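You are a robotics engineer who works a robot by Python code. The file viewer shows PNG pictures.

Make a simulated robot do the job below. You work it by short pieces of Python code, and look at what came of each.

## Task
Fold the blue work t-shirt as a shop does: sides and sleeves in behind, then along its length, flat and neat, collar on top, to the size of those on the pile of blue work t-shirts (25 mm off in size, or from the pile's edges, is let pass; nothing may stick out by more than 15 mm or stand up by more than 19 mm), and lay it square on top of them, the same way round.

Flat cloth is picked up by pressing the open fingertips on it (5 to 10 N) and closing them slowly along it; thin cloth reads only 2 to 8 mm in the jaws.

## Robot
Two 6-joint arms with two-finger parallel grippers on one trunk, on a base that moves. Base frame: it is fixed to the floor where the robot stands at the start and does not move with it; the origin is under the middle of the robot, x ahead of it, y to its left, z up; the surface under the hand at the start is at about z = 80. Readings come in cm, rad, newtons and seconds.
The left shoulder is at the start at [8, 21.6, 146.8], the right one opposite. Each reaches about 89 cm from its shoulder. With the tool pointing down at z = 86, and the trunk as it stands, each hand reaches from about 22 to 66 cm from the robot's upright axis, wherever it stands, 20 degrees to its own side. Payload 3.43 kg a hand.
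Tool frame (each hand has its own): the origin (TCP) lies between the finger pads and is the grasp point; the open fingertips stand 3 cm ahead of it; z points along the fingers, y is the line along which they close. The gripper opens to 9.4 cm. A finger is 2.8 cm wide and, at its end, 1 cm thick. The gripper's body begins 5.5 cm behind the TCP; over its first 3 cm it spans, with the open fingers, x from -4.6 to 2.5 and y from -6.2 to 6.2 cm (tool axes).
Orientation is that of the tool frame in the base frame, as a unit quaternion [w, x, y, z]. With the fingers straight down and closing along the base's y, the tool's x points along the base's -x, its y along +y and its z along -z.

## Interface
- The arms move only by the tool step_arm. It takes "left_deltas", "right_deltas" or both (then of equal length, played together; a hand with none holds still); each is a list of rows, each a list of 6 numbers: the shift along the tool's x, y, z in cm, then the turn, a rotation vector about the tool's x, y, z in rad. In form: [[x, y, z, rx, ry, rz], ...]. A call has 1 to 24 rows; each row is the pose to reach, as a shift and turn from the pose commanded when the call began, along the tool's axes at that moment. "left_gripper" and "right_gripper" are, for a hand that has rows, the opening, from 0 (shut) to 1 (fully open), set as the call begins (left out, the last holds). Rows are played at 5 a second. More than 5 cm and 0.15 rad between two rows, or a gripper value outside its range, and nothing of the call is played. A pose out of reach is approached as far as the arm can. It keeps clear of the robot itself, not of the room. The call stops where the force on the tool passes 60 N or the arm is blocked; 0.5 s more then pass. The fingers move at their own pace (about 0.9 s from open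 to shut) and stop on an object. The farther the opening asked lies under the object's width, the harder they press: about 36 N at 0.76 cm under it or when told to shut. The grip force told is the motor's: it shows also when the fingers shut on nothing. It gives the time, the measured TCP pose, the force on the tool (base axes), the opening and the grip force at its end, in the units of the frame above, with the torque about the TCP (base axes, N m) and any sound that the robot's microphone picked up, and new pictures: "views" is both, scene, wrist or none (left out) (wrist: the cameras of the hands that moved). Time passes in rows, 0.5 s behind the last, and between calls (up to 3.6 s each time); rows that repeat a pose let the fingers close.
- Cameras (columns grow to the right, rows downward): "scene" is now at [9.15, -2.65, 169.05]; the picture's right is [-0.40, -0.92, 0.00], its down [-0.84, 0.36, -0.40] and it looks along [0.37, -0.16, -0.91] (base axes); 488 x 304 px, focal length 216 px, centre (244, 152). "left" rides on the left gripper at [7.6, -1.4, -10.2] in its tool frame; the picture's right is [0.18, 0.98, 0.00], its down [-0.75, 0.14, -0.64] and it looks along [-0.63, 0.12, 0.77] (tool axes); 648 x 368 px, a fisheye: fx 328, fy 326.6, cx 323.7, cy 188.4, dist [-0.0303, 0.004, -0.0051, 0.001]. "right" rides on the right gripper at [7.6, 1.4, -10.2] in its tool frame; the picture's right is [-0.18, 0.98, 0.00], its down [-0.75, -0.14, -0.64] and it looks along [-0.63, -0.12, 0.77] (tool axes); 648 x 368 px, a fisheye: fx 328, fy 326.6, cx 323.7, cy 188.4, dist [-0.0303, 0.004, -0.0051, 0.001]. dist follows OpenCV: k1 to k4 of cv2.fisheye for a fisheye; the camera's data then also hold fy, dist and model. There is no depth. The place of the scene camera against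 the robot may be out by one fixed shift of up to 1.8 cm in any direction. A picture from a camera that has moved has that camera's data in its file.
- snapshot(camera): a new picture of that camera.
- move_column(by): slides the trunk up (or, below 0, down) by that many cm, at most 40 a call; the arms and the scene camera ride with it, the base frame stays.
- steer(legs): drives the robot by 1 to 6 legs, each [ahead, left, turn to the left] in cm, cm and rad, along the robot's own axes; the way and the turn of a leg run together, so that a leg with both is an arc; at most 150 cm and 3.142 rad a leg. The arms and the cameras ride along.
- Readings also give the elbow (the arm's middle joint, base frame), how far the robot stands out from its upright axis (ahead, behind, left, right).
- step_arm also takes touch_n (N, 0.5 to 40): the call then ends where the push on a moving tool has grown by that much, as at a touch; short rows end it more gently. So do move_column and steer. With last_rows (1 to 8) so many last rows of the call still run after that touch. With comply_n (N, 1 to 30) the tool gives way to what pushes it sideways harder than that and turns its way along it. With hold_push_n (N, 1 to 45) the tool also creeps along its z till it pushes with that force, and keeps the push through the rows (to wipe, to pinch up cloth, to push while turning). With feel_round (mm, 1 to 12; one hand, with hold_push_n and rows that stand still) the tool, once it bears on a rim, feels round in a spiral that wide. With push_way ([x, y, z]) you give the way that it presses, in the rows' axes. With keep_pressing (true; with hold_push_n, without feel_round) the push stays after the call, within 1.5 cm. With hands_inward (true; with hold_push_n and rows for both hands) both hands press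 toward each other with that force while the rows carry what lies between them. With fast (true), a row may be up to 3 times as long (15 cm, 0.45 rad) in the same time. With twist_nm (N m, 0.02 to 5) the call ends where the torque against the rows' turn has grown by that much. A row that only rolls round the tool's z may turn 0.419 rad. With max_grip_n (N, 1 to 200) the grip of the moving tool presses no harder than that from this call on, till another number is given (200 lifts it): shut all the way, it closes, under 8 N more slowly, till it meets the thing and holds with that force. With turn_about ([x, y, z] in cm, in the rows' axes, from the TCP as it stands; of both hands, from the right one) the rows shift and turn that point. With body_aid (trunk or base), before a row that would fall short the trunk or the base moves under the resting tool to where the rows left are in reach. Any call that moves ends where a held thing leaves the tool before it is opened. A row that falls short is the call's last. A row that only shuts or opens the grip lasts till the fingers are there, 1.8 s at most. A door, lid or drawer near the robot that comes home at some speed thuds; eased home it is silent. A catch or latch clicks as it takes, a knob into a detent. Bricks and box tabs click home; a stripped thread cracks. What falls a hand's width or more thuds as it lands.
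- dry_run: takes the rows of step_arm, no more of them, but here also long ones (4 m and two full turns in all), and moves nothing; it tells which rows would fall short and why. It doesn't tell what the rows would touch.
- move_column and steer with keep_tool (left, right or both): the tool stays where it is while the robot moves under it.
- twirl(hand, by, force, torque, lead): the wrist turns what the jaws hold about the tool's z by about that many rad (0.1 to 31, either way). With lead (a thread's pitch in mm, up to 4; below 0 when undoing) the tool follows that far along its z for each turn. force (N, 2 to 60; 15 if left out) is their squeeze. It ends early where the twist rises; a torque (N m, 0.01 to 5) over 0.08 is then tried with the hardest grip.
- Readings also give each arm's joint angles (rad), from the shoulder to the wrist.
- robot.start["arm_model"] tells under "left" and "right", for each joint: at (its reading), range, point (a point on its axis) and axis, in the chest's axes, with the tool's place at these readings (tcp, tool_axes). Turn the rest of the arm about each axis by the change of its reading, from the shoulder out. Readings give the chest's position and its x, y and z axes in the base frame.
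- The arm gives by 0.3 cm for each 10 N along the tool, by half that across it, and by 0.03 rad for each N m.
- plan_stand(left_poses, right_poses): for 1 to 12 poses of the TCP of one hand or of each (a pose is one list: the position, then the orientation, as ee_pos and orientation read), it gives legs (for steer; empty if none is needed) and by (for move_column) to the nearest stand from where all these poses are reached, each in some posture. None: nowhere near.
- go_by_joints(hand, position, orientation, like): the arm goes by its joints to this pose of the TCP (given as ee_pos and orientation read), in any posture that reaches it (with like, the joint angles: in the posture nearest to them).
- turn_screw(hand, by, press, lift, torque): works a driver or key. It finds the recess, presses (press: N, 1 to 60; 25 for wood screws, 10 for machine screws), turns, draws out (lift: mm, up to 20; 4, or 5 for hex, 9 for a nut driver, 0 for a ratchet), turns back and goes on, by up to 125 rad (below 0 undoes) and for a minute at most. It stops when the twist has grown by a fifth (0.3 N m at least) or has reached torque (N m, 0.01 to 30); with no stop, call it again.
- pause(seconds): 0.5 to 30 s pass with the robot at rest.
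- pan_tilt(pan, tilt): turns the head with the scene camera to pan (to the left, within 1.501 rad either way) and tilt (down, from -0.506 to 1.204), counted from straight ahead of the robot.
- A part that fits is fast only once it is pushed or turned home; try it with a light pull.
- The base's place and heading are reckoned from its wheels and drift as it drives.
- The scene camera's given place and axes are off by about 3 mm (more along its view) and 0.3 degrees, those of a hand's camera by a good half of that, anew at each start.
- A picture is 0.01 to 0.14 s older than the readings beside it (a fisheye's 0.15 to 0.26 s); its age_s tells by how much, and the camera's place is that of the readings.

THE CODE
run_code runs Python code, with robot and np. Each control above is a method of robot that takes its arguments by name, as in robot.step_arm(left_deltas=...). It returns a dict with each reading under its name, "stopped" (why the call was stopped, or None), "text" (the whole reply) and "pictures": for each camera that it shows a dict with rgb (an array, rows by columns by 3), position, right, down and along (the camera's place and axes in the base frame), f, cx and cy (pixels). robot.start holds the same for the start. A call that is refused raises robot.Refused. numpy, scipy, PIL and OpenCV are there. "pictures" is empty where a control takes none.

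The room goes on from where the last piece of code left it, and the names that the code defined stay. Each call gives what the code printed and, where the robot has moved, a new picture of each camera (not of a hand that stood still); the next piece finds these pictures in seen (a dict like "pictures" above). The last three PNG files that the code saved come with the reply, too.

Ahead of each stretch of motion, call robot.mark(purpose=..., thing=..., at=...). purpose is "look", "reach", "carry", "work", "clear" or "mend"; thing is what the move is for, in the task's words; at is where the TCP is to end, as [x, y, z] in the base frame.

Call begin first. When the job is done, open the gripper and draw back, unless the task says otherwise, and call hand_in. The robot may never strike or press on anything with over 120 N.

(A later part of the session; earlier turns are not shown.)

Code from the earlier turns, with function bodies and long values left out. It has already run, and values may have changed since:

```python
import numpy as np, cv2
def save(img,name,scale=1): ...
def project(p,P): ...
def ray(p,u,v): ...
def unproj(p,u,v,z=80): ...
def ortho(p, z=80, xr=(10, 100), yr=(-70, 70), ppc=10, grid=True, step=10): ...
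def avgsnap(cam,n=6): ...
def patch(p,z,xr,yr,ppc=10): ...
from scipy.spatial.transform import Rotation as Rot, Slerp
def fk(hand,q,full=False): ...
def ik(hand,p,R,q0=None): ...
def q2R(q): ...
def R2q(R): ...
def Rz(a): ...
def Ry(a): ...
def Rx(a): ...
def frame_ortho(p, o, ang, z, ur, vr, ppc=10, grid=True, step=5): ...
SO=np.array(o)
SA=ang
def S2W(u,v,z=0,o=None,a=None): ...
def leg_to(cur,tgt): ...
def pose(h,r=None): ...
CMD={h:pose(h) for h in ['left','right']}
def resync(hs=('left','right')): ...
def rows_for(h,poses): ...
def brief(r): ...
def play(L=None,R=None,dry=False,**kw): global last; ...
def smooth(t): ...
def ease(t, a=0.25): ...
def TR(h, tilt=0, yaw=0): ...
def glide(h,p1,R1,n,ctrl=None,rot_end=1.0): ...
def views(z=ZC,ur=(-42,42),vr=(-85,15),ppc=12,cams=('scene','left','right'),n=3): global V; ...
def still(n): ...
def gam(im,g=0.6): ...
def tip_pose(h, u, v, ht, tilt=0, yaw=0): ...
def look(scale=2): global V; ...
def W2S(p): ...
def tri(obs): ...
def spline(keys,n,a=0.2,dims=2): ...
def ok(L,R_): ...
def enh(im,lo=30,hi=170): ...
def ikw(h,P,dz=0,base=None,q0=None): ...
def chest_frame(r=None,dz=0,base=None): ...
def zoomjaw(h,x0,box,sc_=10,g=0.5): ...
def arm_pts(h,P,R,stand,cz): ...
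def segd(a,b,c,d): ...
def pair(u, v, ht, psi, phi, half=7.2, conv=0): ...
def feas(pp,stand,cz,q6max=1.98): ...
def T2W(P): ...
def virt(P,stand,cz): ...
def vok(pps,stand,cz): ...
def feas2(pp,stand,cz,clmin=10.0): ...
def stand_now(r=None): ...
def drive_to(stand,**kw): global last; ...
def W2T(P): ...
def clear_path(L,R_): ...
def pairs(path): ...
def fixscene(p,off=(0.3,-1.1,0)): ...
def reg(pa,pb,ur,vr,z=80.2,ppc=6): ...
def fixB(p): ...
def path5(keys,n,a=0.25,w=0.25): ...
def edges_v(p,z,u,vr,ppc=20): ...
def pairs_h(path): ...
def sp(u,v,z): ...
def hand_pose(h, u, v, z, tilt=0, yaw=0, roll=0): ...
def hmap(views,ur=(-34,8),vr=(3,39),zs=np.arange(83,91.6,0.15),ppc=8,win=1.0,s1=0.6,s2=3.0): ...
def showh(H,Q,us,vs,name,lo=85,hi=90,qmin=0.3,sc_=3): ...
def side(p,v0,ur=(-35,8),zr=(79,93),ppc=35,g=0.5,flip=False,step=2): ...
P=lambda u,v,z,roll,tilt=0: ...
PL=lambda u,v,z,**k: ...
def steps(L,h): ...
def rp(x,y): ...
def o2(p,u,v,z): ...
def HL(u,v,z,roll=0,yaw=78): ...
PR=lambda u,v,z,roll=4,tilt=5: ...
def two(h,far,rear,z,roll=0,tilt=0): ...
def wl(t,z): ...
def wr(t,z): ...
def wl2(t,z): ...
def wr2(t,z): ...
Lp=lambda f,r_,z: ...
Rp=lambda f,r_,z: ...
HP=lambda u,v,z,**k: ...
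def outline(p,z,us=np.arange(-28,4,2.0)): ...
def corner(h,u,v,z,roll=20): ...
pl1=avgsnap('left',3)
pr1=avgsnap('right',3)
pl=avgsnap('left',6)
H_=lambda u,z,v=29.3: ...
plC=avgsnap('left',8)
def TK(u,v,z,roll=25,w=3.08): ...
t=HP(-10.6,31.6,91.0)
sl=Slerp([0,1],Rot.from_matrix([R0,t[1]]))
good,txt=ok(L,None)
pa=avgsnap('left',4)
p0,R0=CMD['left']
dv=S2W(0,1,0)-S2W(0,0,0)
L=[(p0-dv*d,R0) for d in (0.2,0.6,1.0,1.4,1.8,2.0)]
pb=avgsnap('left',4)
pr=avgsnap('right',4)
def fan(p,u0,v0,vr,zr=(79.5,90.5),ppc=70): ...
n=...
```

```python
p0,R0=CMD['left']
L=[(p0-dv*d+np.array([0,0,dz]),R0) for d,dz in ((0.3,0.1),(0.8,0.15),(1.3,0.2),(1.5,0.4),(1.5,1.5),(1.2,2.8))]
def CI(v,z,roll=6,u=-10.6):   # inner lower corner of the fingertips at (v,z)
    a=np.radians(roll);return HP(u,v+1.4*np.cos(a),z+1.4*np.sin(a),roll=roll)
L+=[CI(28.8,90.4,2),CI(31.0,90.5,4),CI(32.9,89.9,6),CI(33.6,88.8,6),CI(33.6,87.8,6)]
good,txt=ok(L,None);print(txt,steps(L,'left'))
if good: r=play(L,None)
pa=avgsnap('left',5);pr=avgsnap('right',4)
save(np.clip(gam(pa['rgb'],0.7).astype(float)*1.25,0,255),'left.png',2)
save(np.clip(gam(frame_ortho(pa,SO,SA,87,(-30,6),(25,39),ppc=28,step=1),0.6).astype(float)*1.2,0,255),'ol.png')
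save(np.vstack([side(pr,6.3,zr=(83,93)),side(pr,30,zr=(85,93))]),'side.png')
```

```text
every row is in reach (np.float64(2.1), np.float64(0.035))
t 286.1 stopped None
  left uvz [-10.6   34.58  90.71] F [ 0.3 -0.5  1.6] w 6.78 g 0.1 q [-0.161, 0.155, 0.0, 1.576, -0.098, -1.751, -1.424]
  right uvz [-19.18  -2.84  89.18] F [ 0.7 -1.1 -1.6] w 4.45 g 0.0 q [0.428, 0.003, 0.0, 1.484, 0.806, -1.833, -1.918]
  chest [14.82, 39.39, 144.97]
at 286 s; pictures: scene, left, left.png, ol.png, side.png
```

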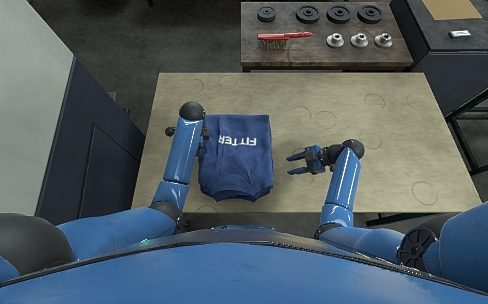

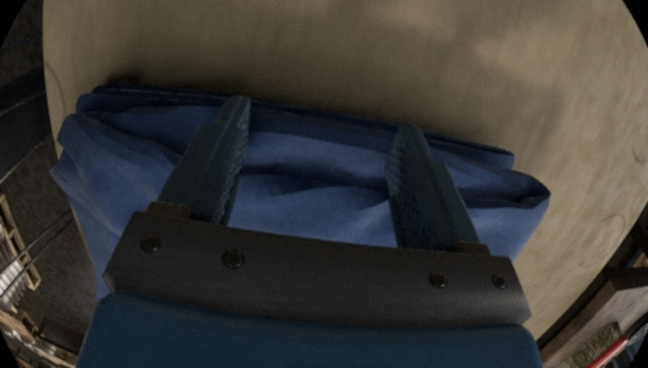

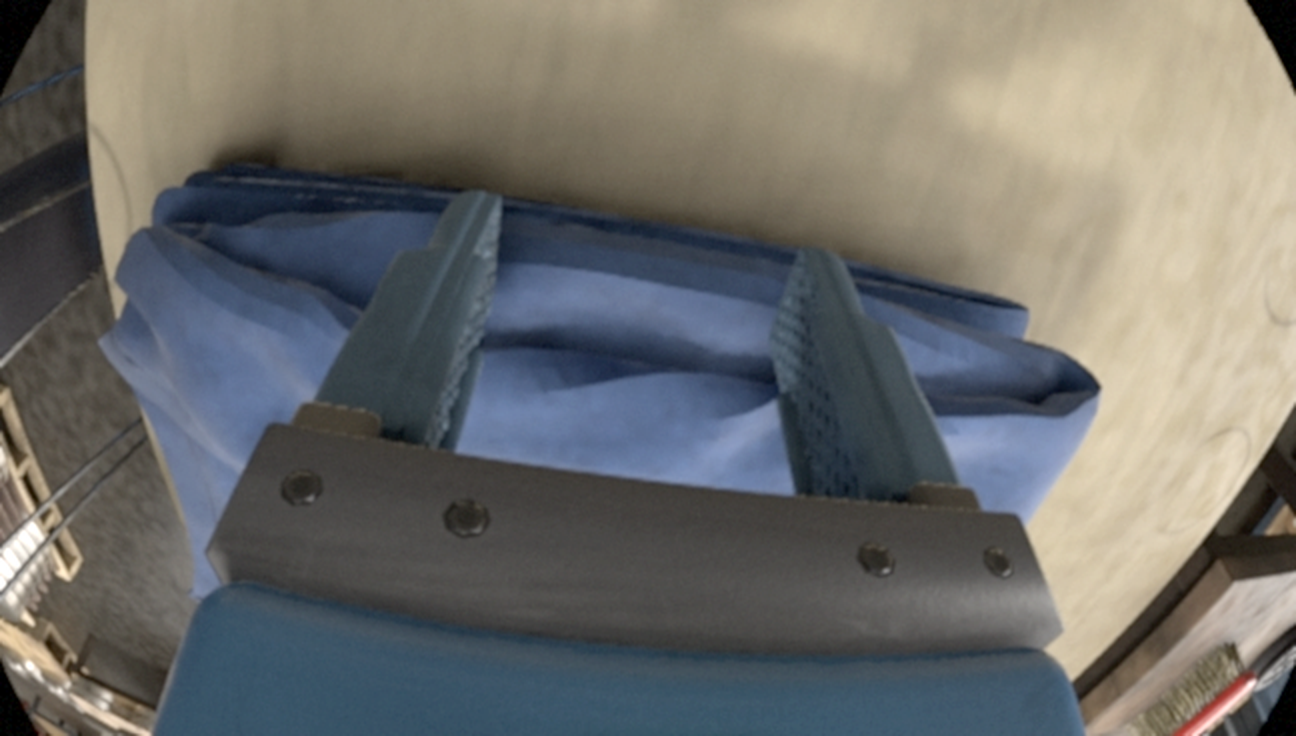

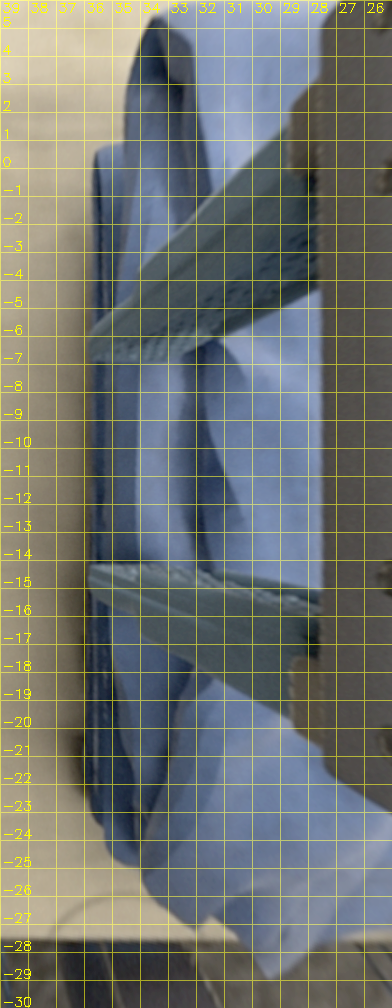

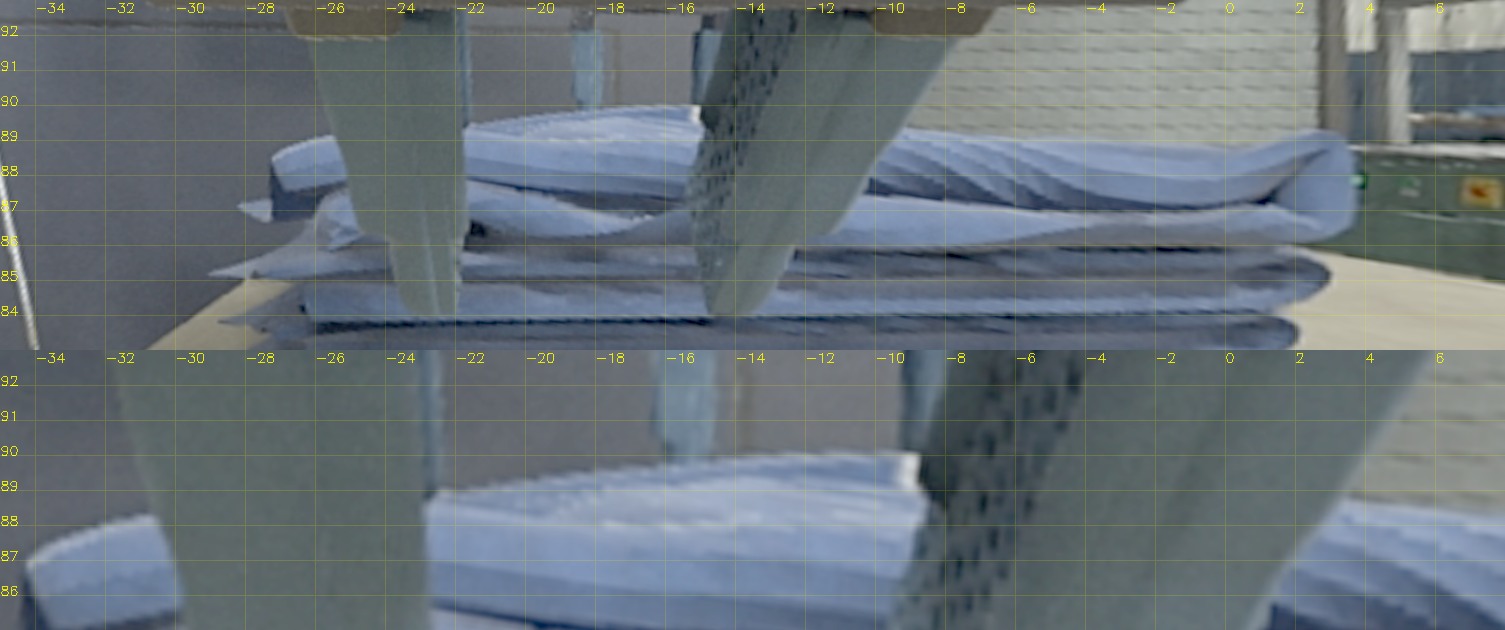

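```python
L=[CI(33.2,87.4),CI(32.8,86.9),CI(32.6,86.55),CI(32.5,86.45),CI(32.1,86.45),CI(31.6,86.45),CI(31.1,86.45),CI(30.6,86.5),CI(30.2,86.5)]
good,txt=ok(L,None);print(txt)
if good: r=play(L,None)
pb=avgsnap('left',5);pr=avgsnap('right',4)
save(np.clip(gam(pb['rgb'],0.7).astype(float)*1.25,0,255),'left.png',2)
save(np.hstack([np.clip(gam(frame_ortho(p,SO,SA,86.5,(-30,6),(25,39),ppc=28,step=1),0.6).astype(float)*1.2,0,255) for p in (pa,pb)]),'ol.png')
save(np.vstack([side(pr,6.3,zr=(83,93)),side(pr,30,zr=(85,93))]),'side.png')
```

```text
every row is in reach
t 288.6 stopped None
  left uvz [-10.58  31.22  89.54] F [1.7 2.9 2.7] w 6.78 g 0.0 q [-0.243, 0.175, 0.0, 1.513, -0.098, -1.714, -1.339]
  right uvz [-19.21  -2.83  89.18] F [ 0.7 -1.1 -1.6] w 4.45 g 0.0 q [0.428, 0.003, 0.0, 1.484, 0.806, -1.833, -1.918]
  chest [14.79, 39.42, 144.97]
at 289 s; pictures: scene, left, left.png, ol.png, side.png
```

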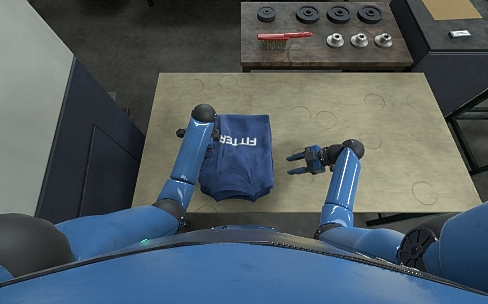

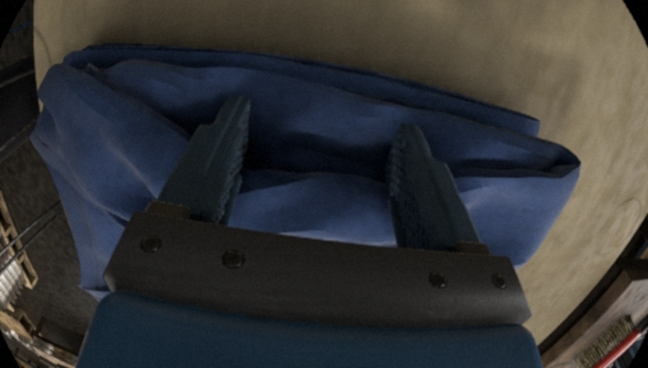

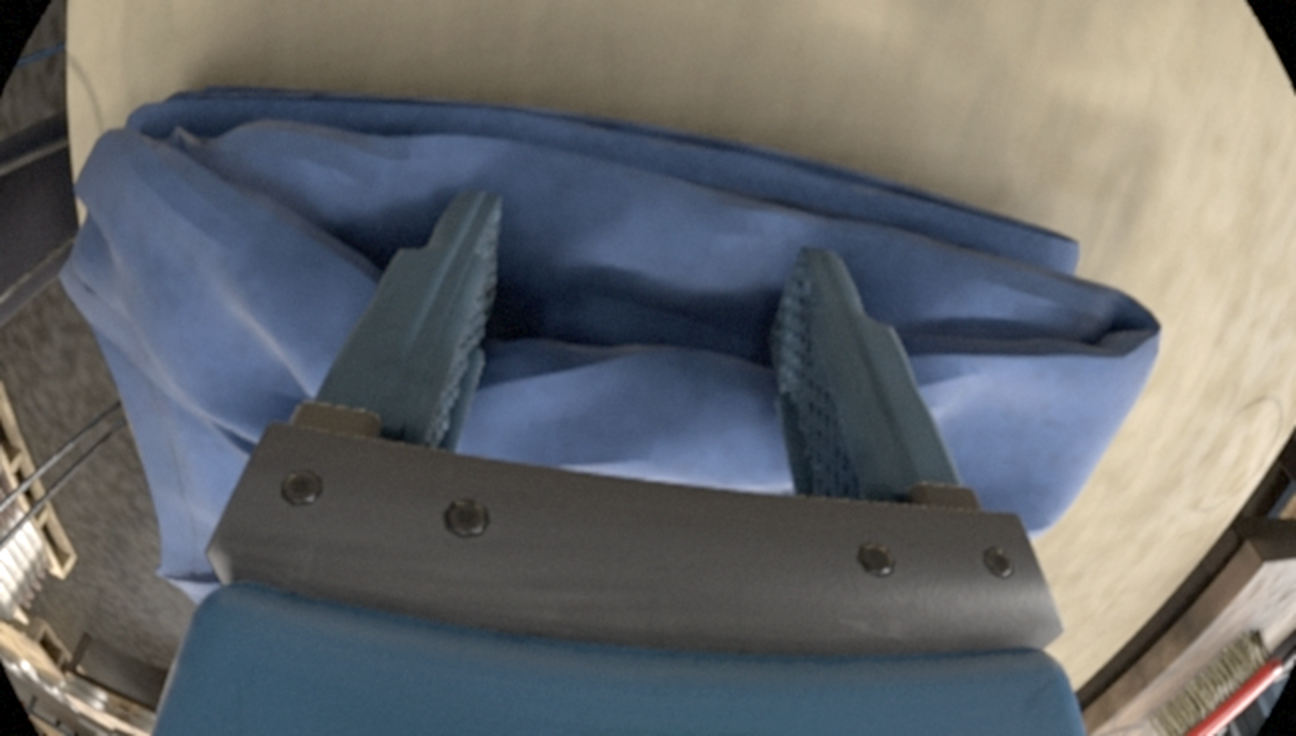

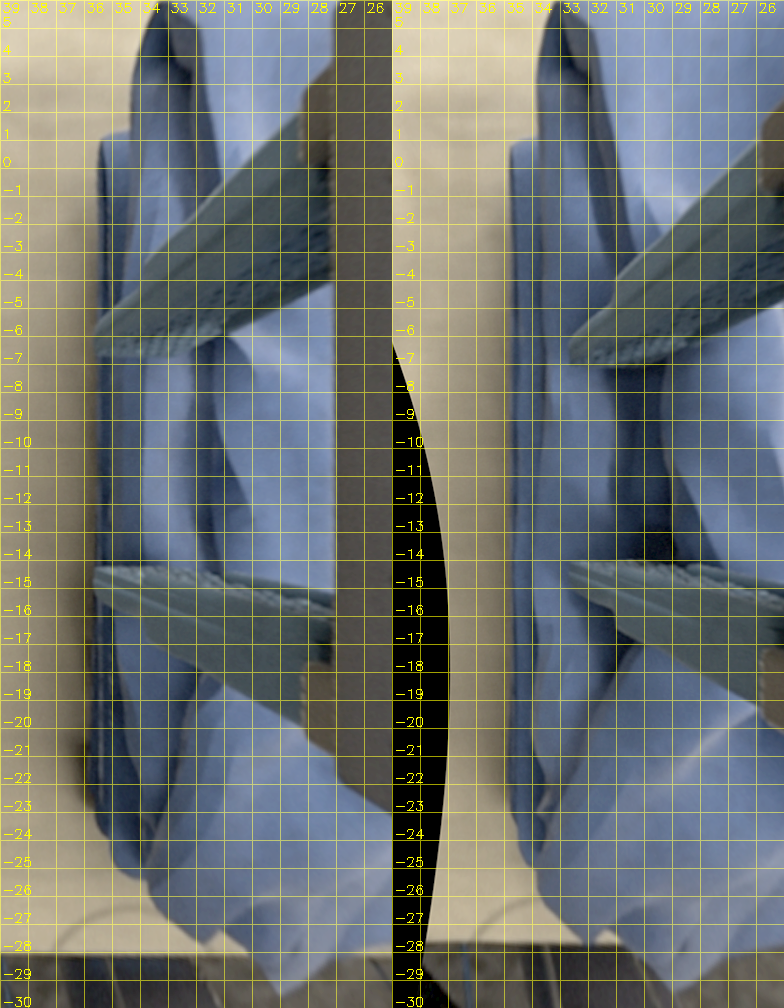

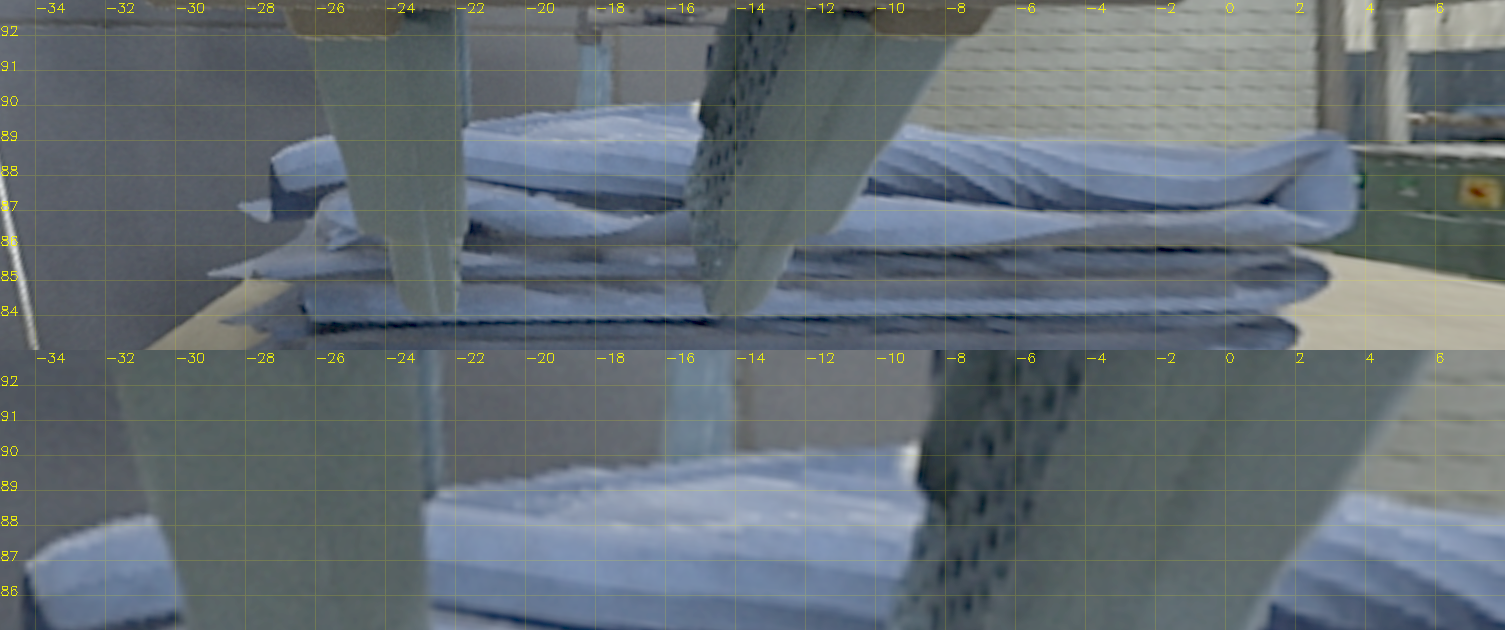

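```python
L=[CI(30.25,86.9),CI(30.4,87.6),CI(31.0,88.5,4),CI(31.3,89.8,2),CI(31.0,91.2,0),CI(29.8,92.0,0)]
good,txt=ok(L,None);print(txt)
if good: r=play(L,None)
pa=avgsnap('left',5);pr=avgsnap('right',4);ps=fixscene(avgsnap('scene',8))
save(np.clip(gam(pa['rgb'],0.7).astype(float)*1.25,0,255),'left.png',2)
save(np.clip(gam(frame_ortho(pa,SO,SA,88,(-30,6),(15,39),ppc=28,step=2),0.6).astype(float)*1.2,0,255),'ol.png')
save(gam(frame_ortho(ps,SO,SA,88.0,(-35,8),(0,42),ppc=24,step=2),0.7),'os.png')
print(np.round(W2S(np.array(pa['position'])),1))
```

```text
every row is in reach
t 290.9 stopped None
  left uvz [-10.6   31.06  94.76] F [-0.4  0.8 -0.5] w 6.78 g 0.0 q [-0.194, 0.173, 0.0, 1.682, 0.005, -1.857, -1.374]
  right uvz [-19.18  -2.86  89.17] F [ 0.7 -1.1 -1.6] w 4.45 g 0.1 q [0.428, 0.003, 0.0, 1.484, 0.806, -1.833, -1.918]
  chest [14.81, 39.35, 144.97]
[-11.9  38.7 104.9]
at 291 s; pictures: scene, left, left.png, ol.png, os.png
```

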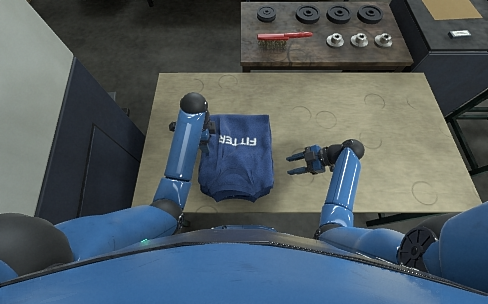

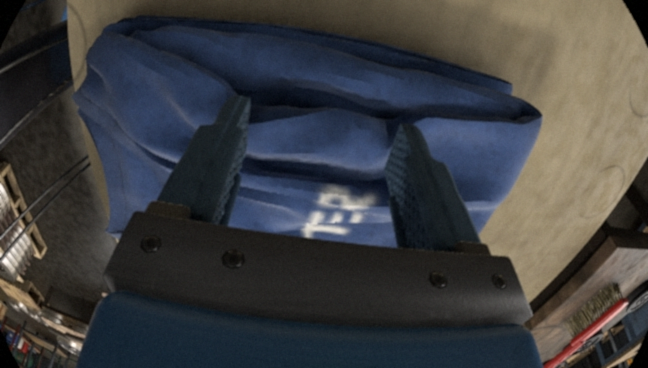

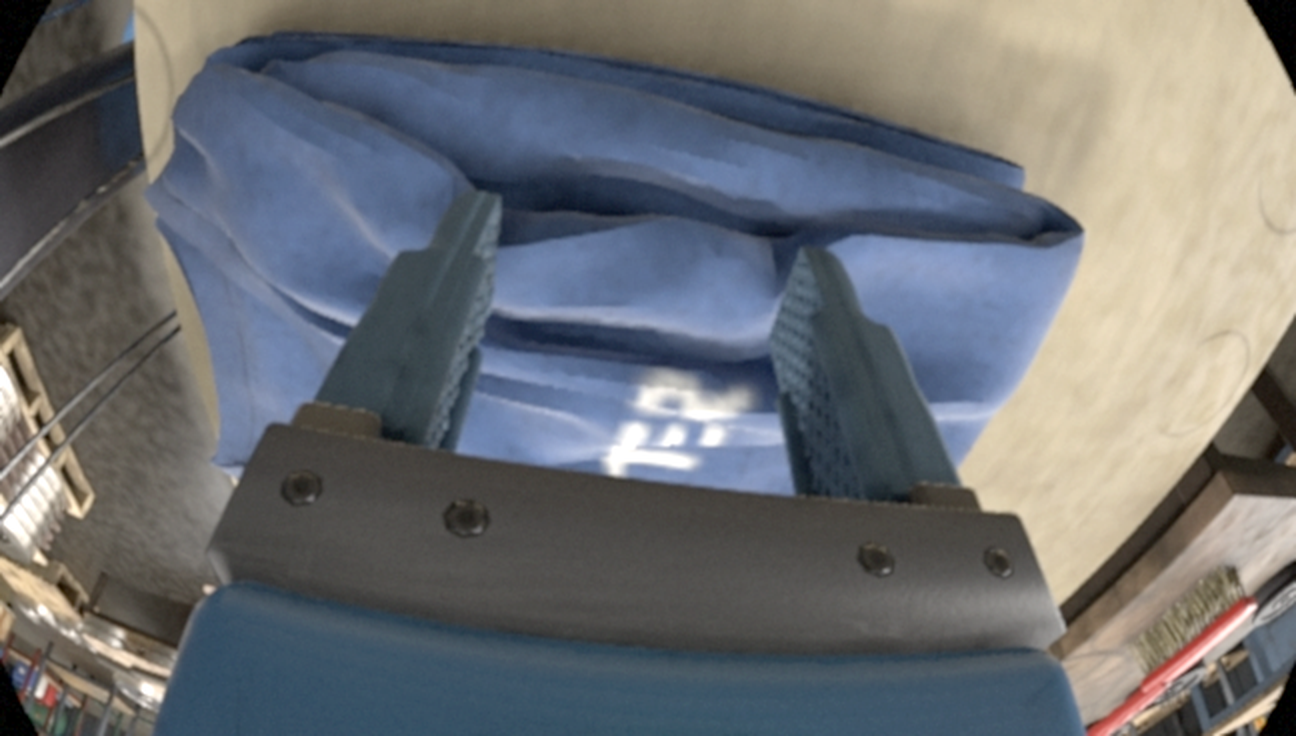

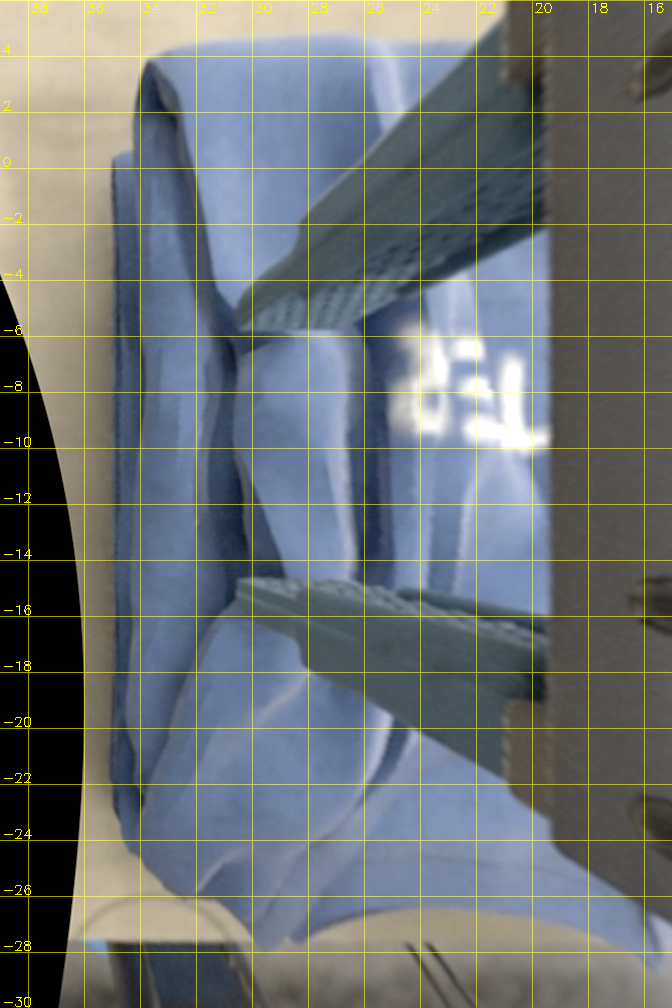

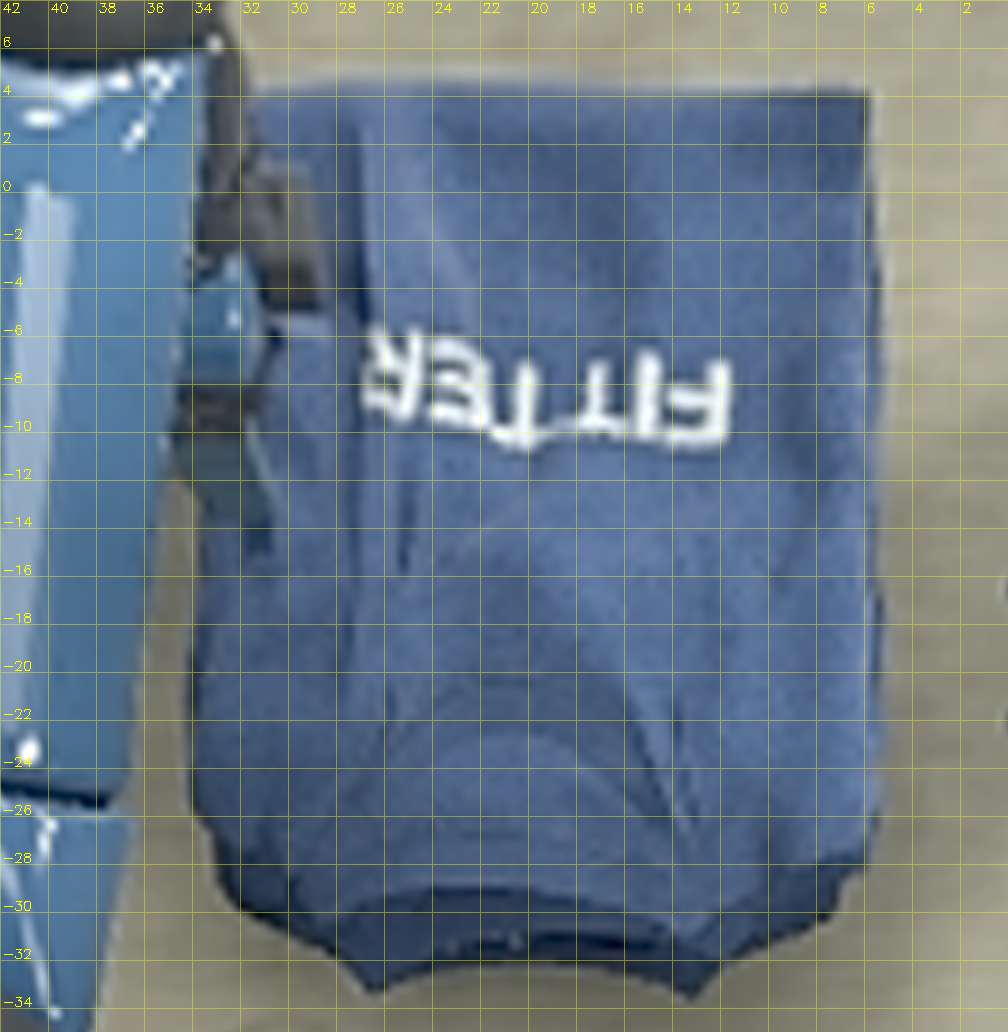

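```python
ps=fixscene(avgsnap('scene',8)); save(gam(frame_ortho(ps,SO,SA,87.5,(-35,8),(0,42),ppc=24,step=2),0.7),'os.png')
pr=avgsnap('right',5); save(np.vstack([side(pr,6.3,zr=(83,93)),side(pr,30,zr=(85,93))]),'side.png')
pl=avgsnap('left',5); save(gam(pl['rgb'],0.7),'l.png')
print(CMD)
```

```text
{'left': (array([64.92464865, 44.89339206, 95.        ]), array([[ 0.15988119,  0.98713627,  0.        ],
       [ 0.98713627, -0.15988119,  0.        ],
       [ 0.        ,  0.        , -1.        ]])), 'right': (array([51.19704208, 12.67560368, 89.42836283]), array([[-1.02769646e-01, -9.87136265e-01,  1.22476095e-01],
       [-6.34518960e-01,  1.59881188e-01,  7.56190250e-01],
       [-7.66044443e-01,  2.22044605e-16, -6.42787610e-01]]))}
at 291 s; pictures: os.png, side.png, l.png
```

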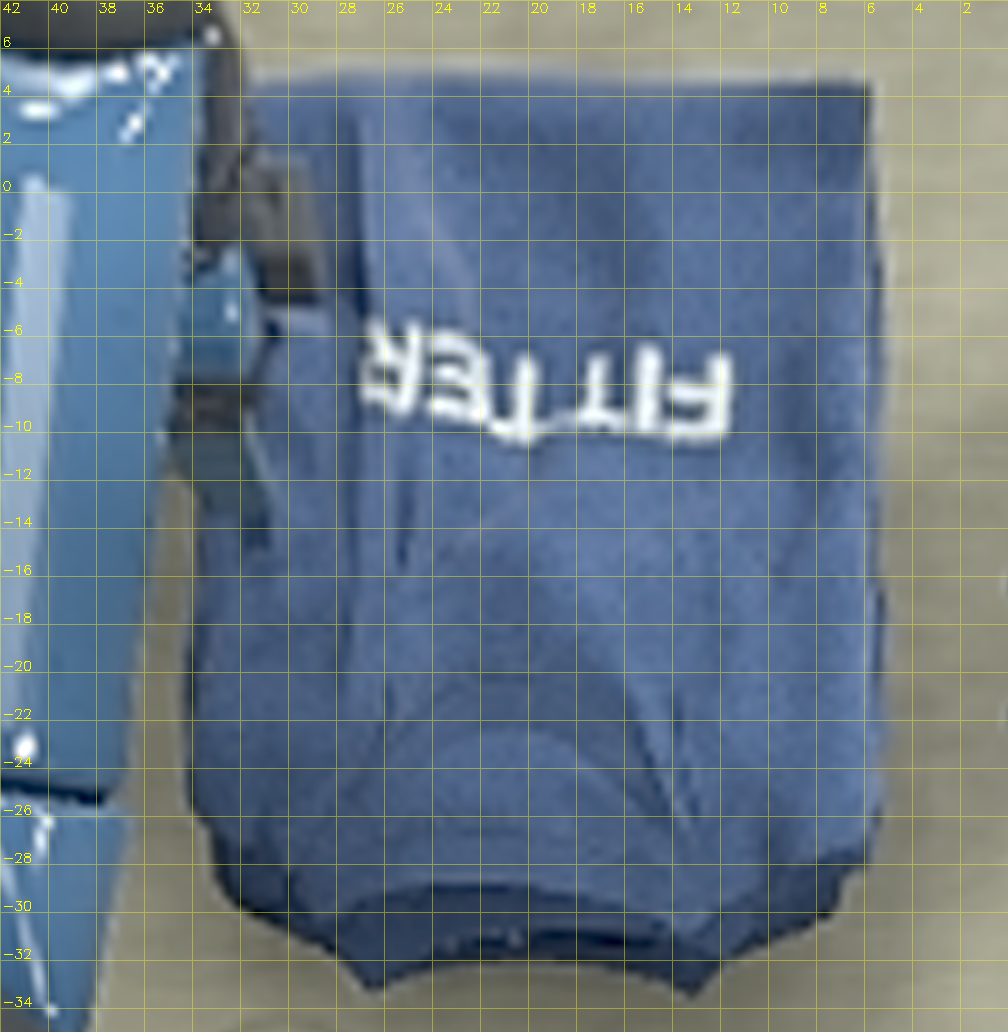

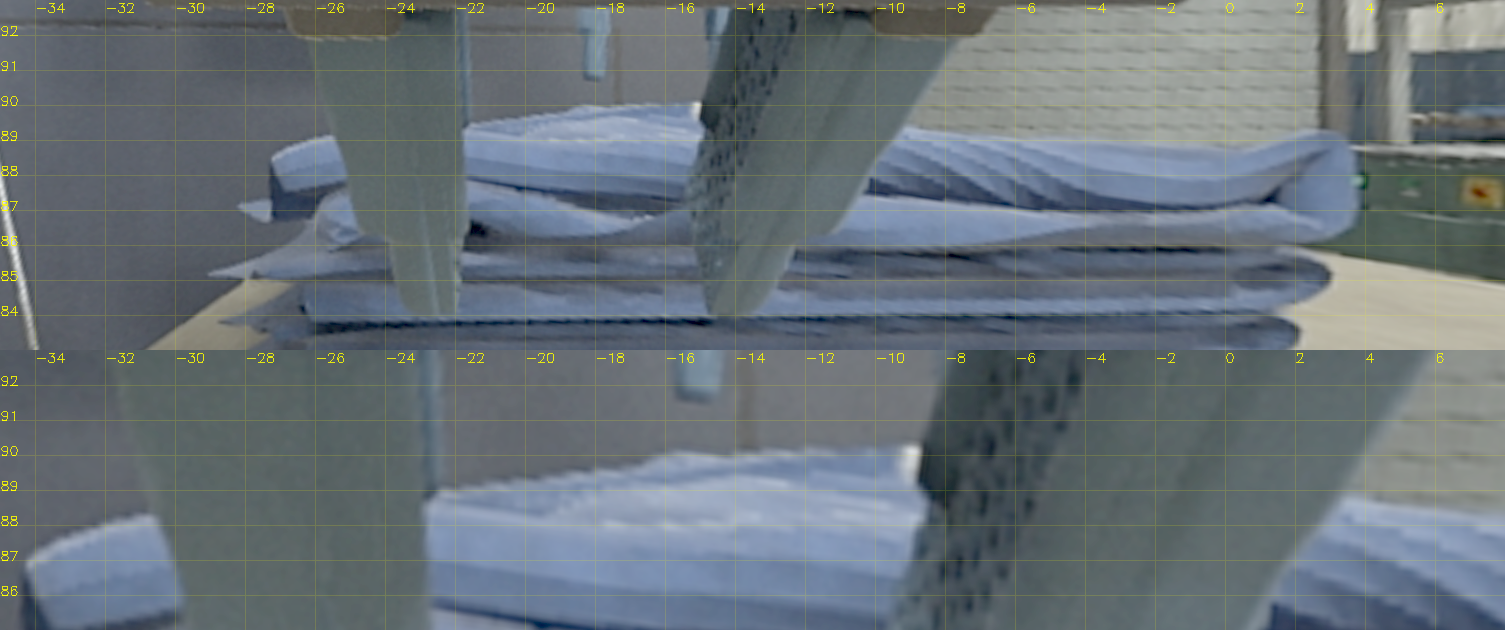

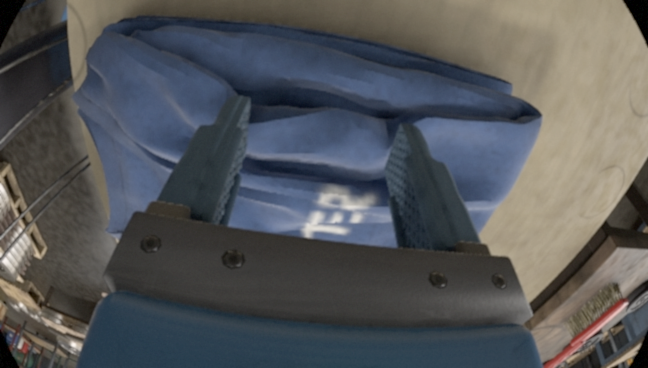

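```python
pl=avgsnap('left',8)
print(W2S(pl['position']) if 'position' in pl else pl.keys())
im=gam(frame_ortho(pl,SO,SA,88.5,(-32,8),(20,40),ppc=30,step=2),0.7)
save(im,'ol.png')
save(cv2.resize(gam(pl['rgb'],0.7)[0:260,60:560],None,fx=3,fy=3,interpolation=cv2.INTER_CUBIC),'l.png')
```

```text
[-11.87677291  38.67867972 104.9       ]
at 291 s; pictures: ol.png, l.png
```

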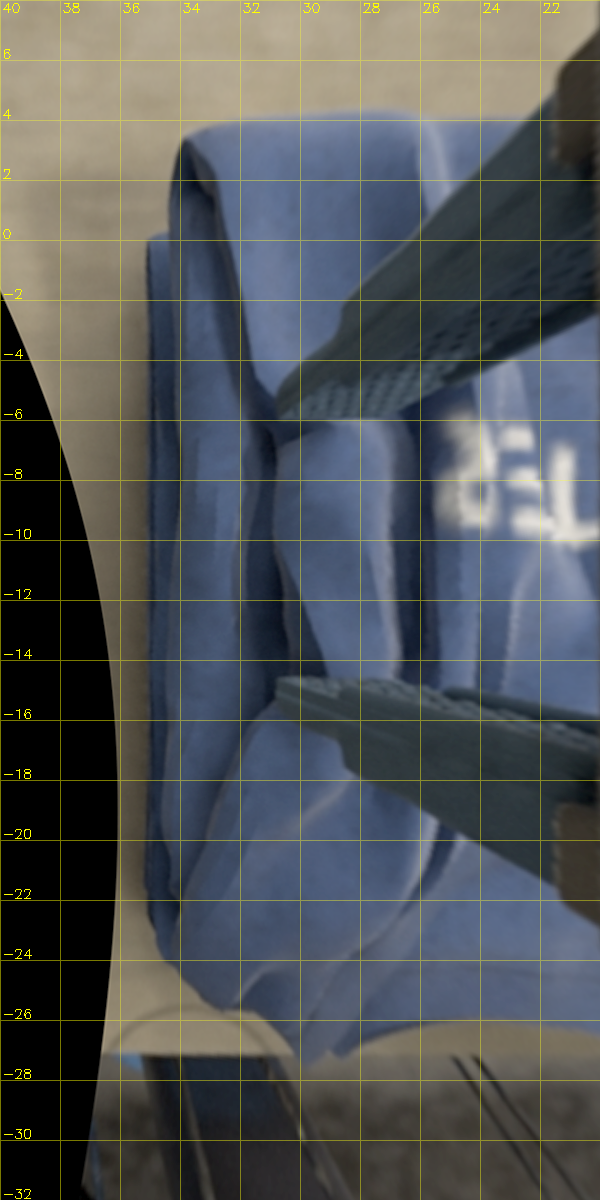

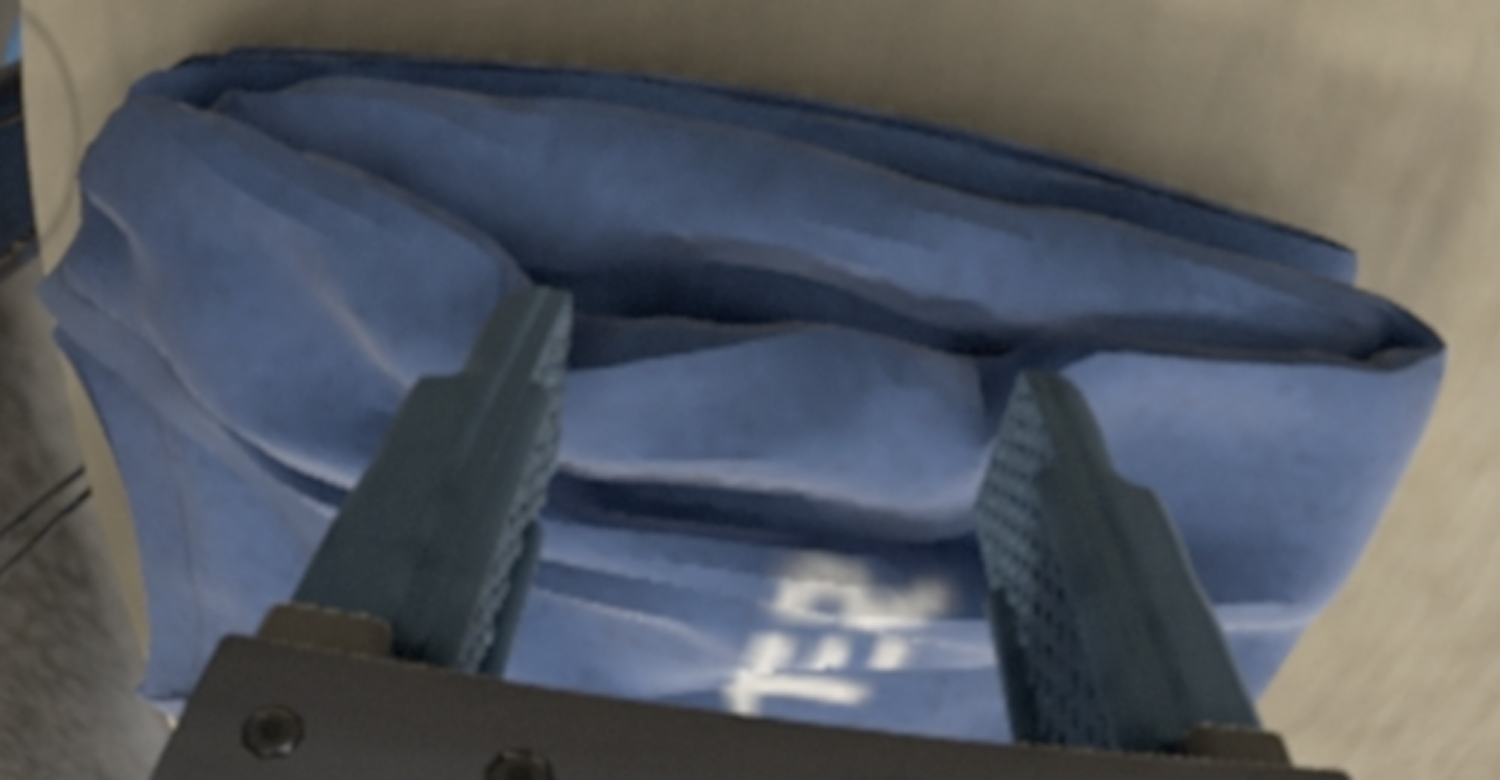

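```python
L=[HP(-10.6,30.3,91.7),HP(-10.6,29.0,91.0),HP(-10.6,28.4,90.0),HP(-10.6,28.3,89.0),HP(-10.6,28.4,88.3),HP(-10.6,28.8,88.0),HP(-10.6,29.5,87.95),HP(-10.6,30.3,87.95),HP(-10.6,31.0,87.95),HP(-10.6,31.6,87.95)]
o,t=ok(L,None);print(o,steps(L,'left'))
if o:
    robot.mark(purpose='work',thing='blue work t-shirt (smooth the chest flat)',at=list(map(float,L[-1][0])))
    play(L)
    ps=fixscene(avgsnap('scene',8)); save(gam(frame_ortho(ps,SO,SA,87.5,(-35,8),(0,42),ppc=24,step=2),0.7),'os.png')
    pr=avgsnap('right',5); save(np.vstack([side(pr,6.3,zr=(83,93)),side(pr,30,zr=(85,93))]),'side.png')
    pl=avgsnap('left',5); save(cv2.resize(gam(pl['rgb'],0.7)[0:300,0:648],None,fx=2.4,fy=2.4,interpolation=cv2.INTER_CUBIC),'l.png')
else: print(t)
```

```text
True (np.float64(1.48), np.float64(0.0))
t 293.2 stopped None
  left uvz [-10.59  31.47  90.79] F [ 2.  -2.3  0.7] w 6.78 g 0.3 q [-0.185, 0.159, 0.0, 1.574, 0.007, -1.737, -1.384]
  right uvz [-19.18  -2.83  89.18] F [ 0.7 -1.2 -1.7] w 4.45 g 0.0 q [0.428, 0.003, 0.0, 1.484, 0.806, -1.833, -1.918]
  chest [14.81, 39.4, 144.97]
at 296 s; pictures: scene, left, os.png, side.png, l.png
```

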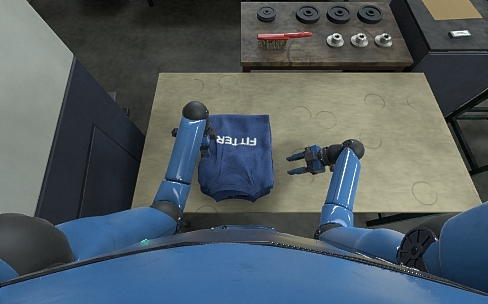

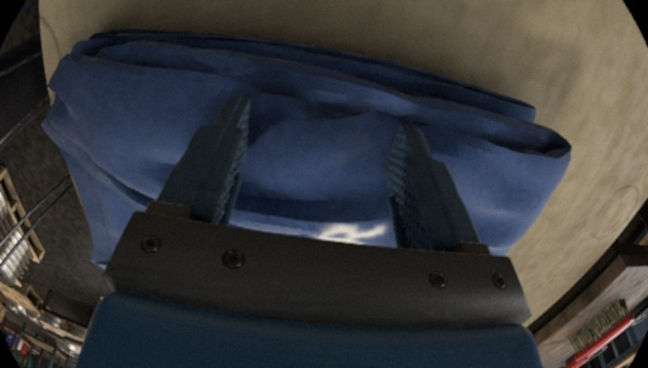

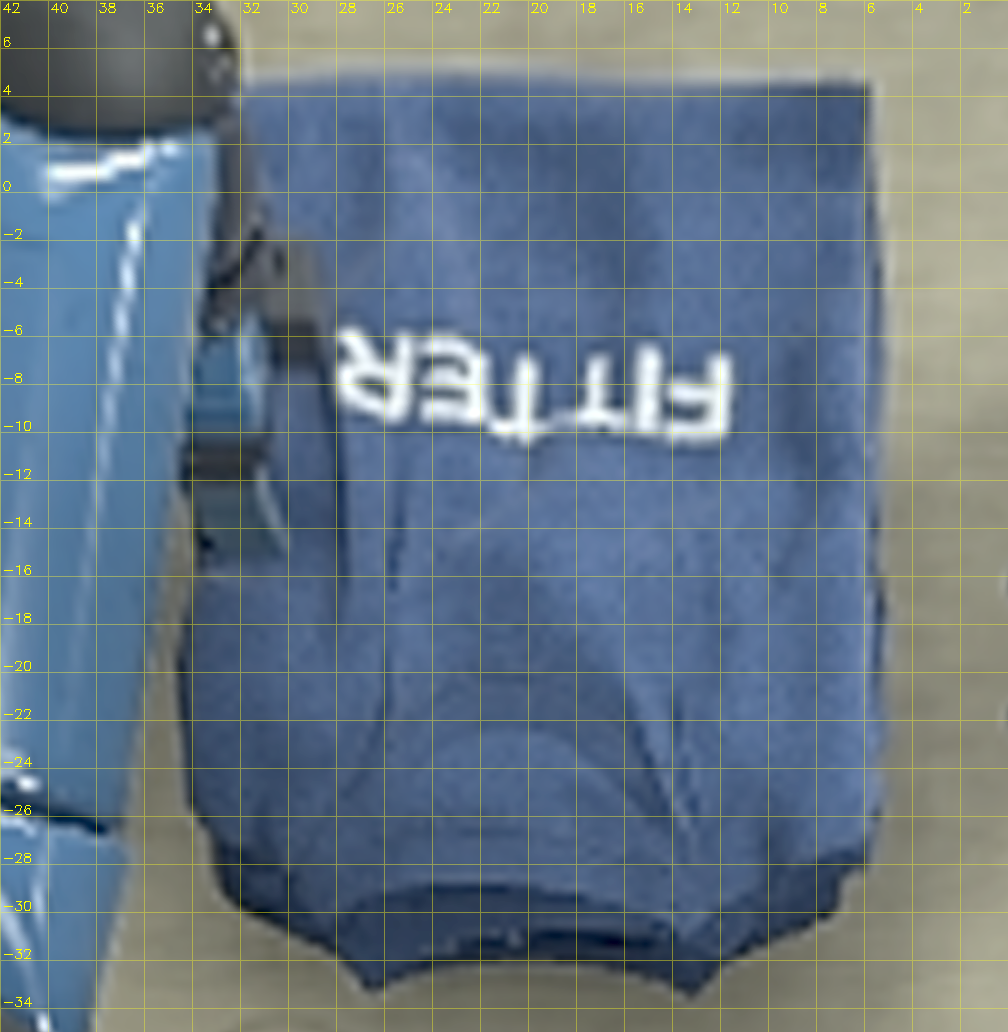

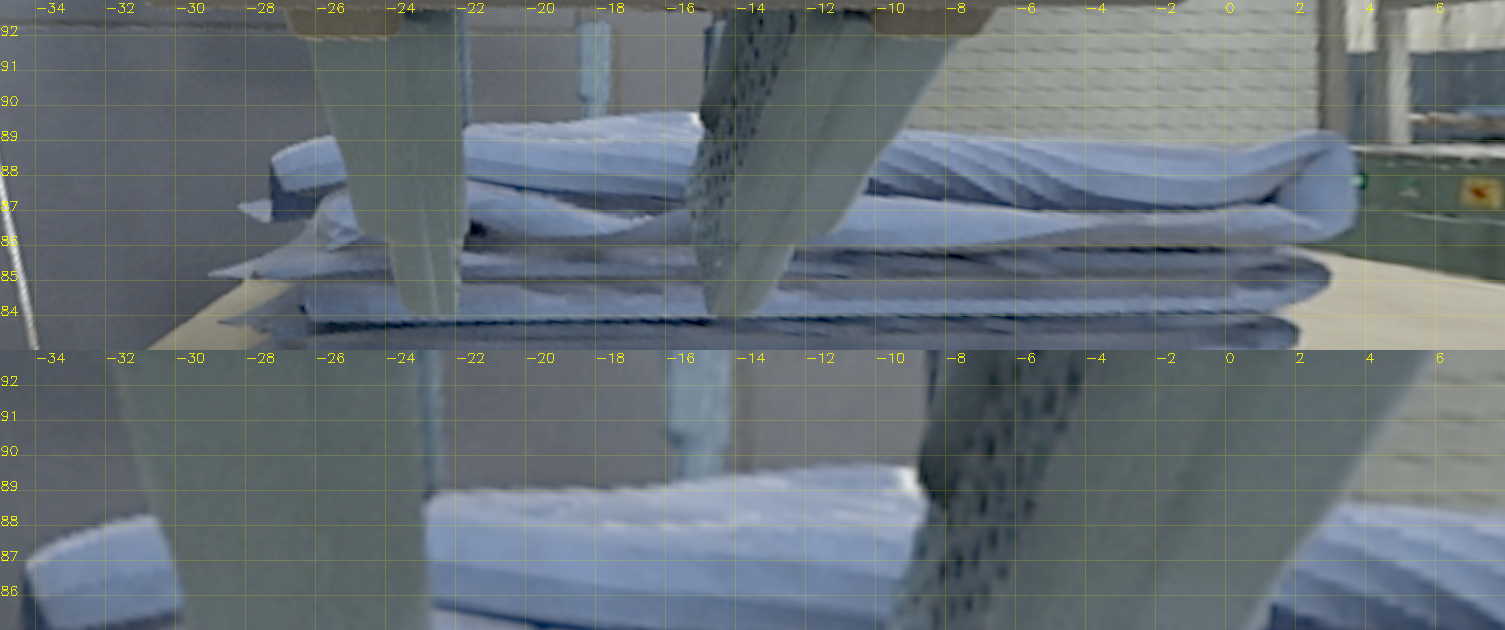

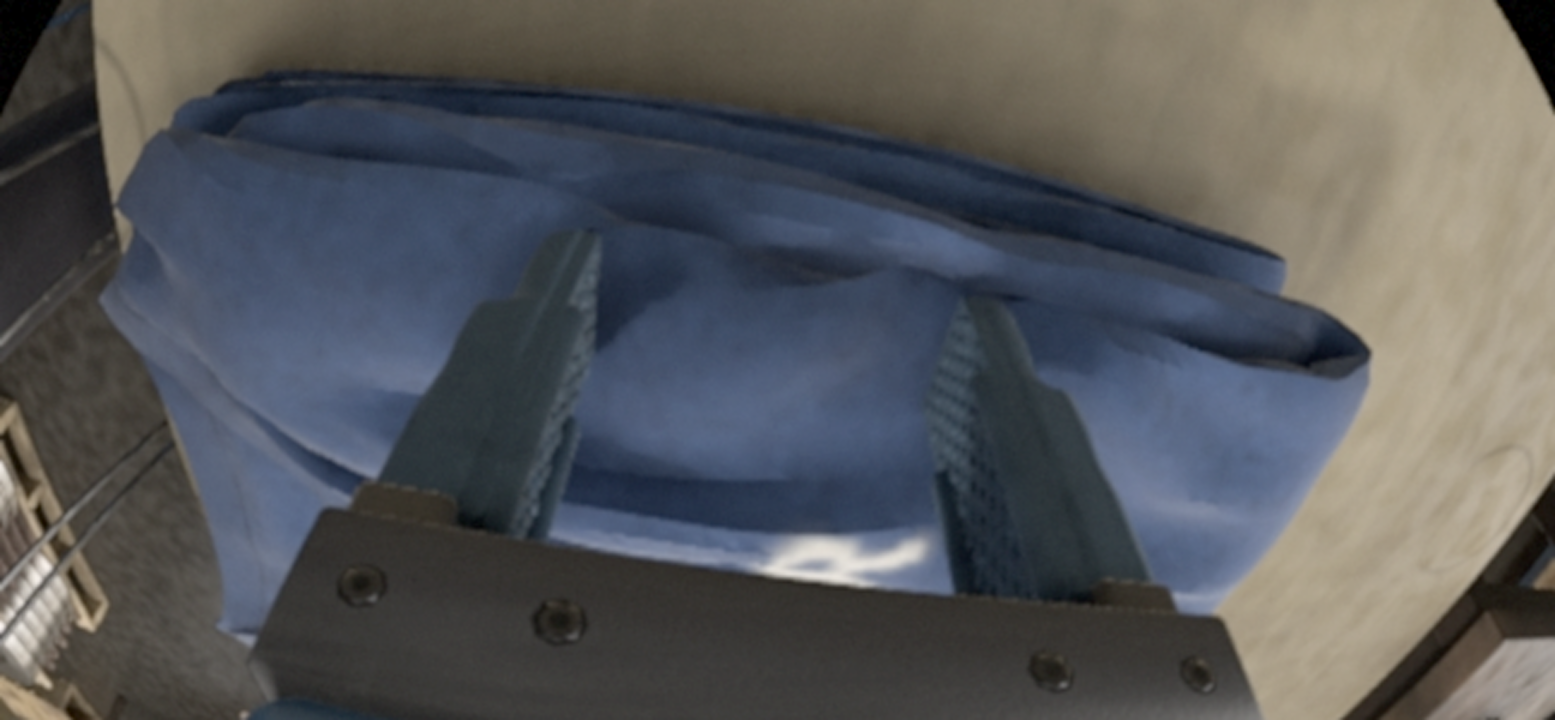

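```python
print(W2S(CMD['left'][0]), W2S(pose('left')[0]))
pl=avgsnap('left',8)
print(W2S(pl['position']))
ims=[gam(frame_ortho(pl,SO,SA,z,(-30,8),(24,40),ppc=30,step=2),0.7) for z in (88.0,86.8,85.5)]
save(np.hstack(ims),'ol.png')
```

```text
[-10.6   31.6   90.95] [-10.58798627  31.47202801  90.79      ]
[-11.86682941  39.05511183 100.93      ]
at 301 s; pictures: ol.png
```

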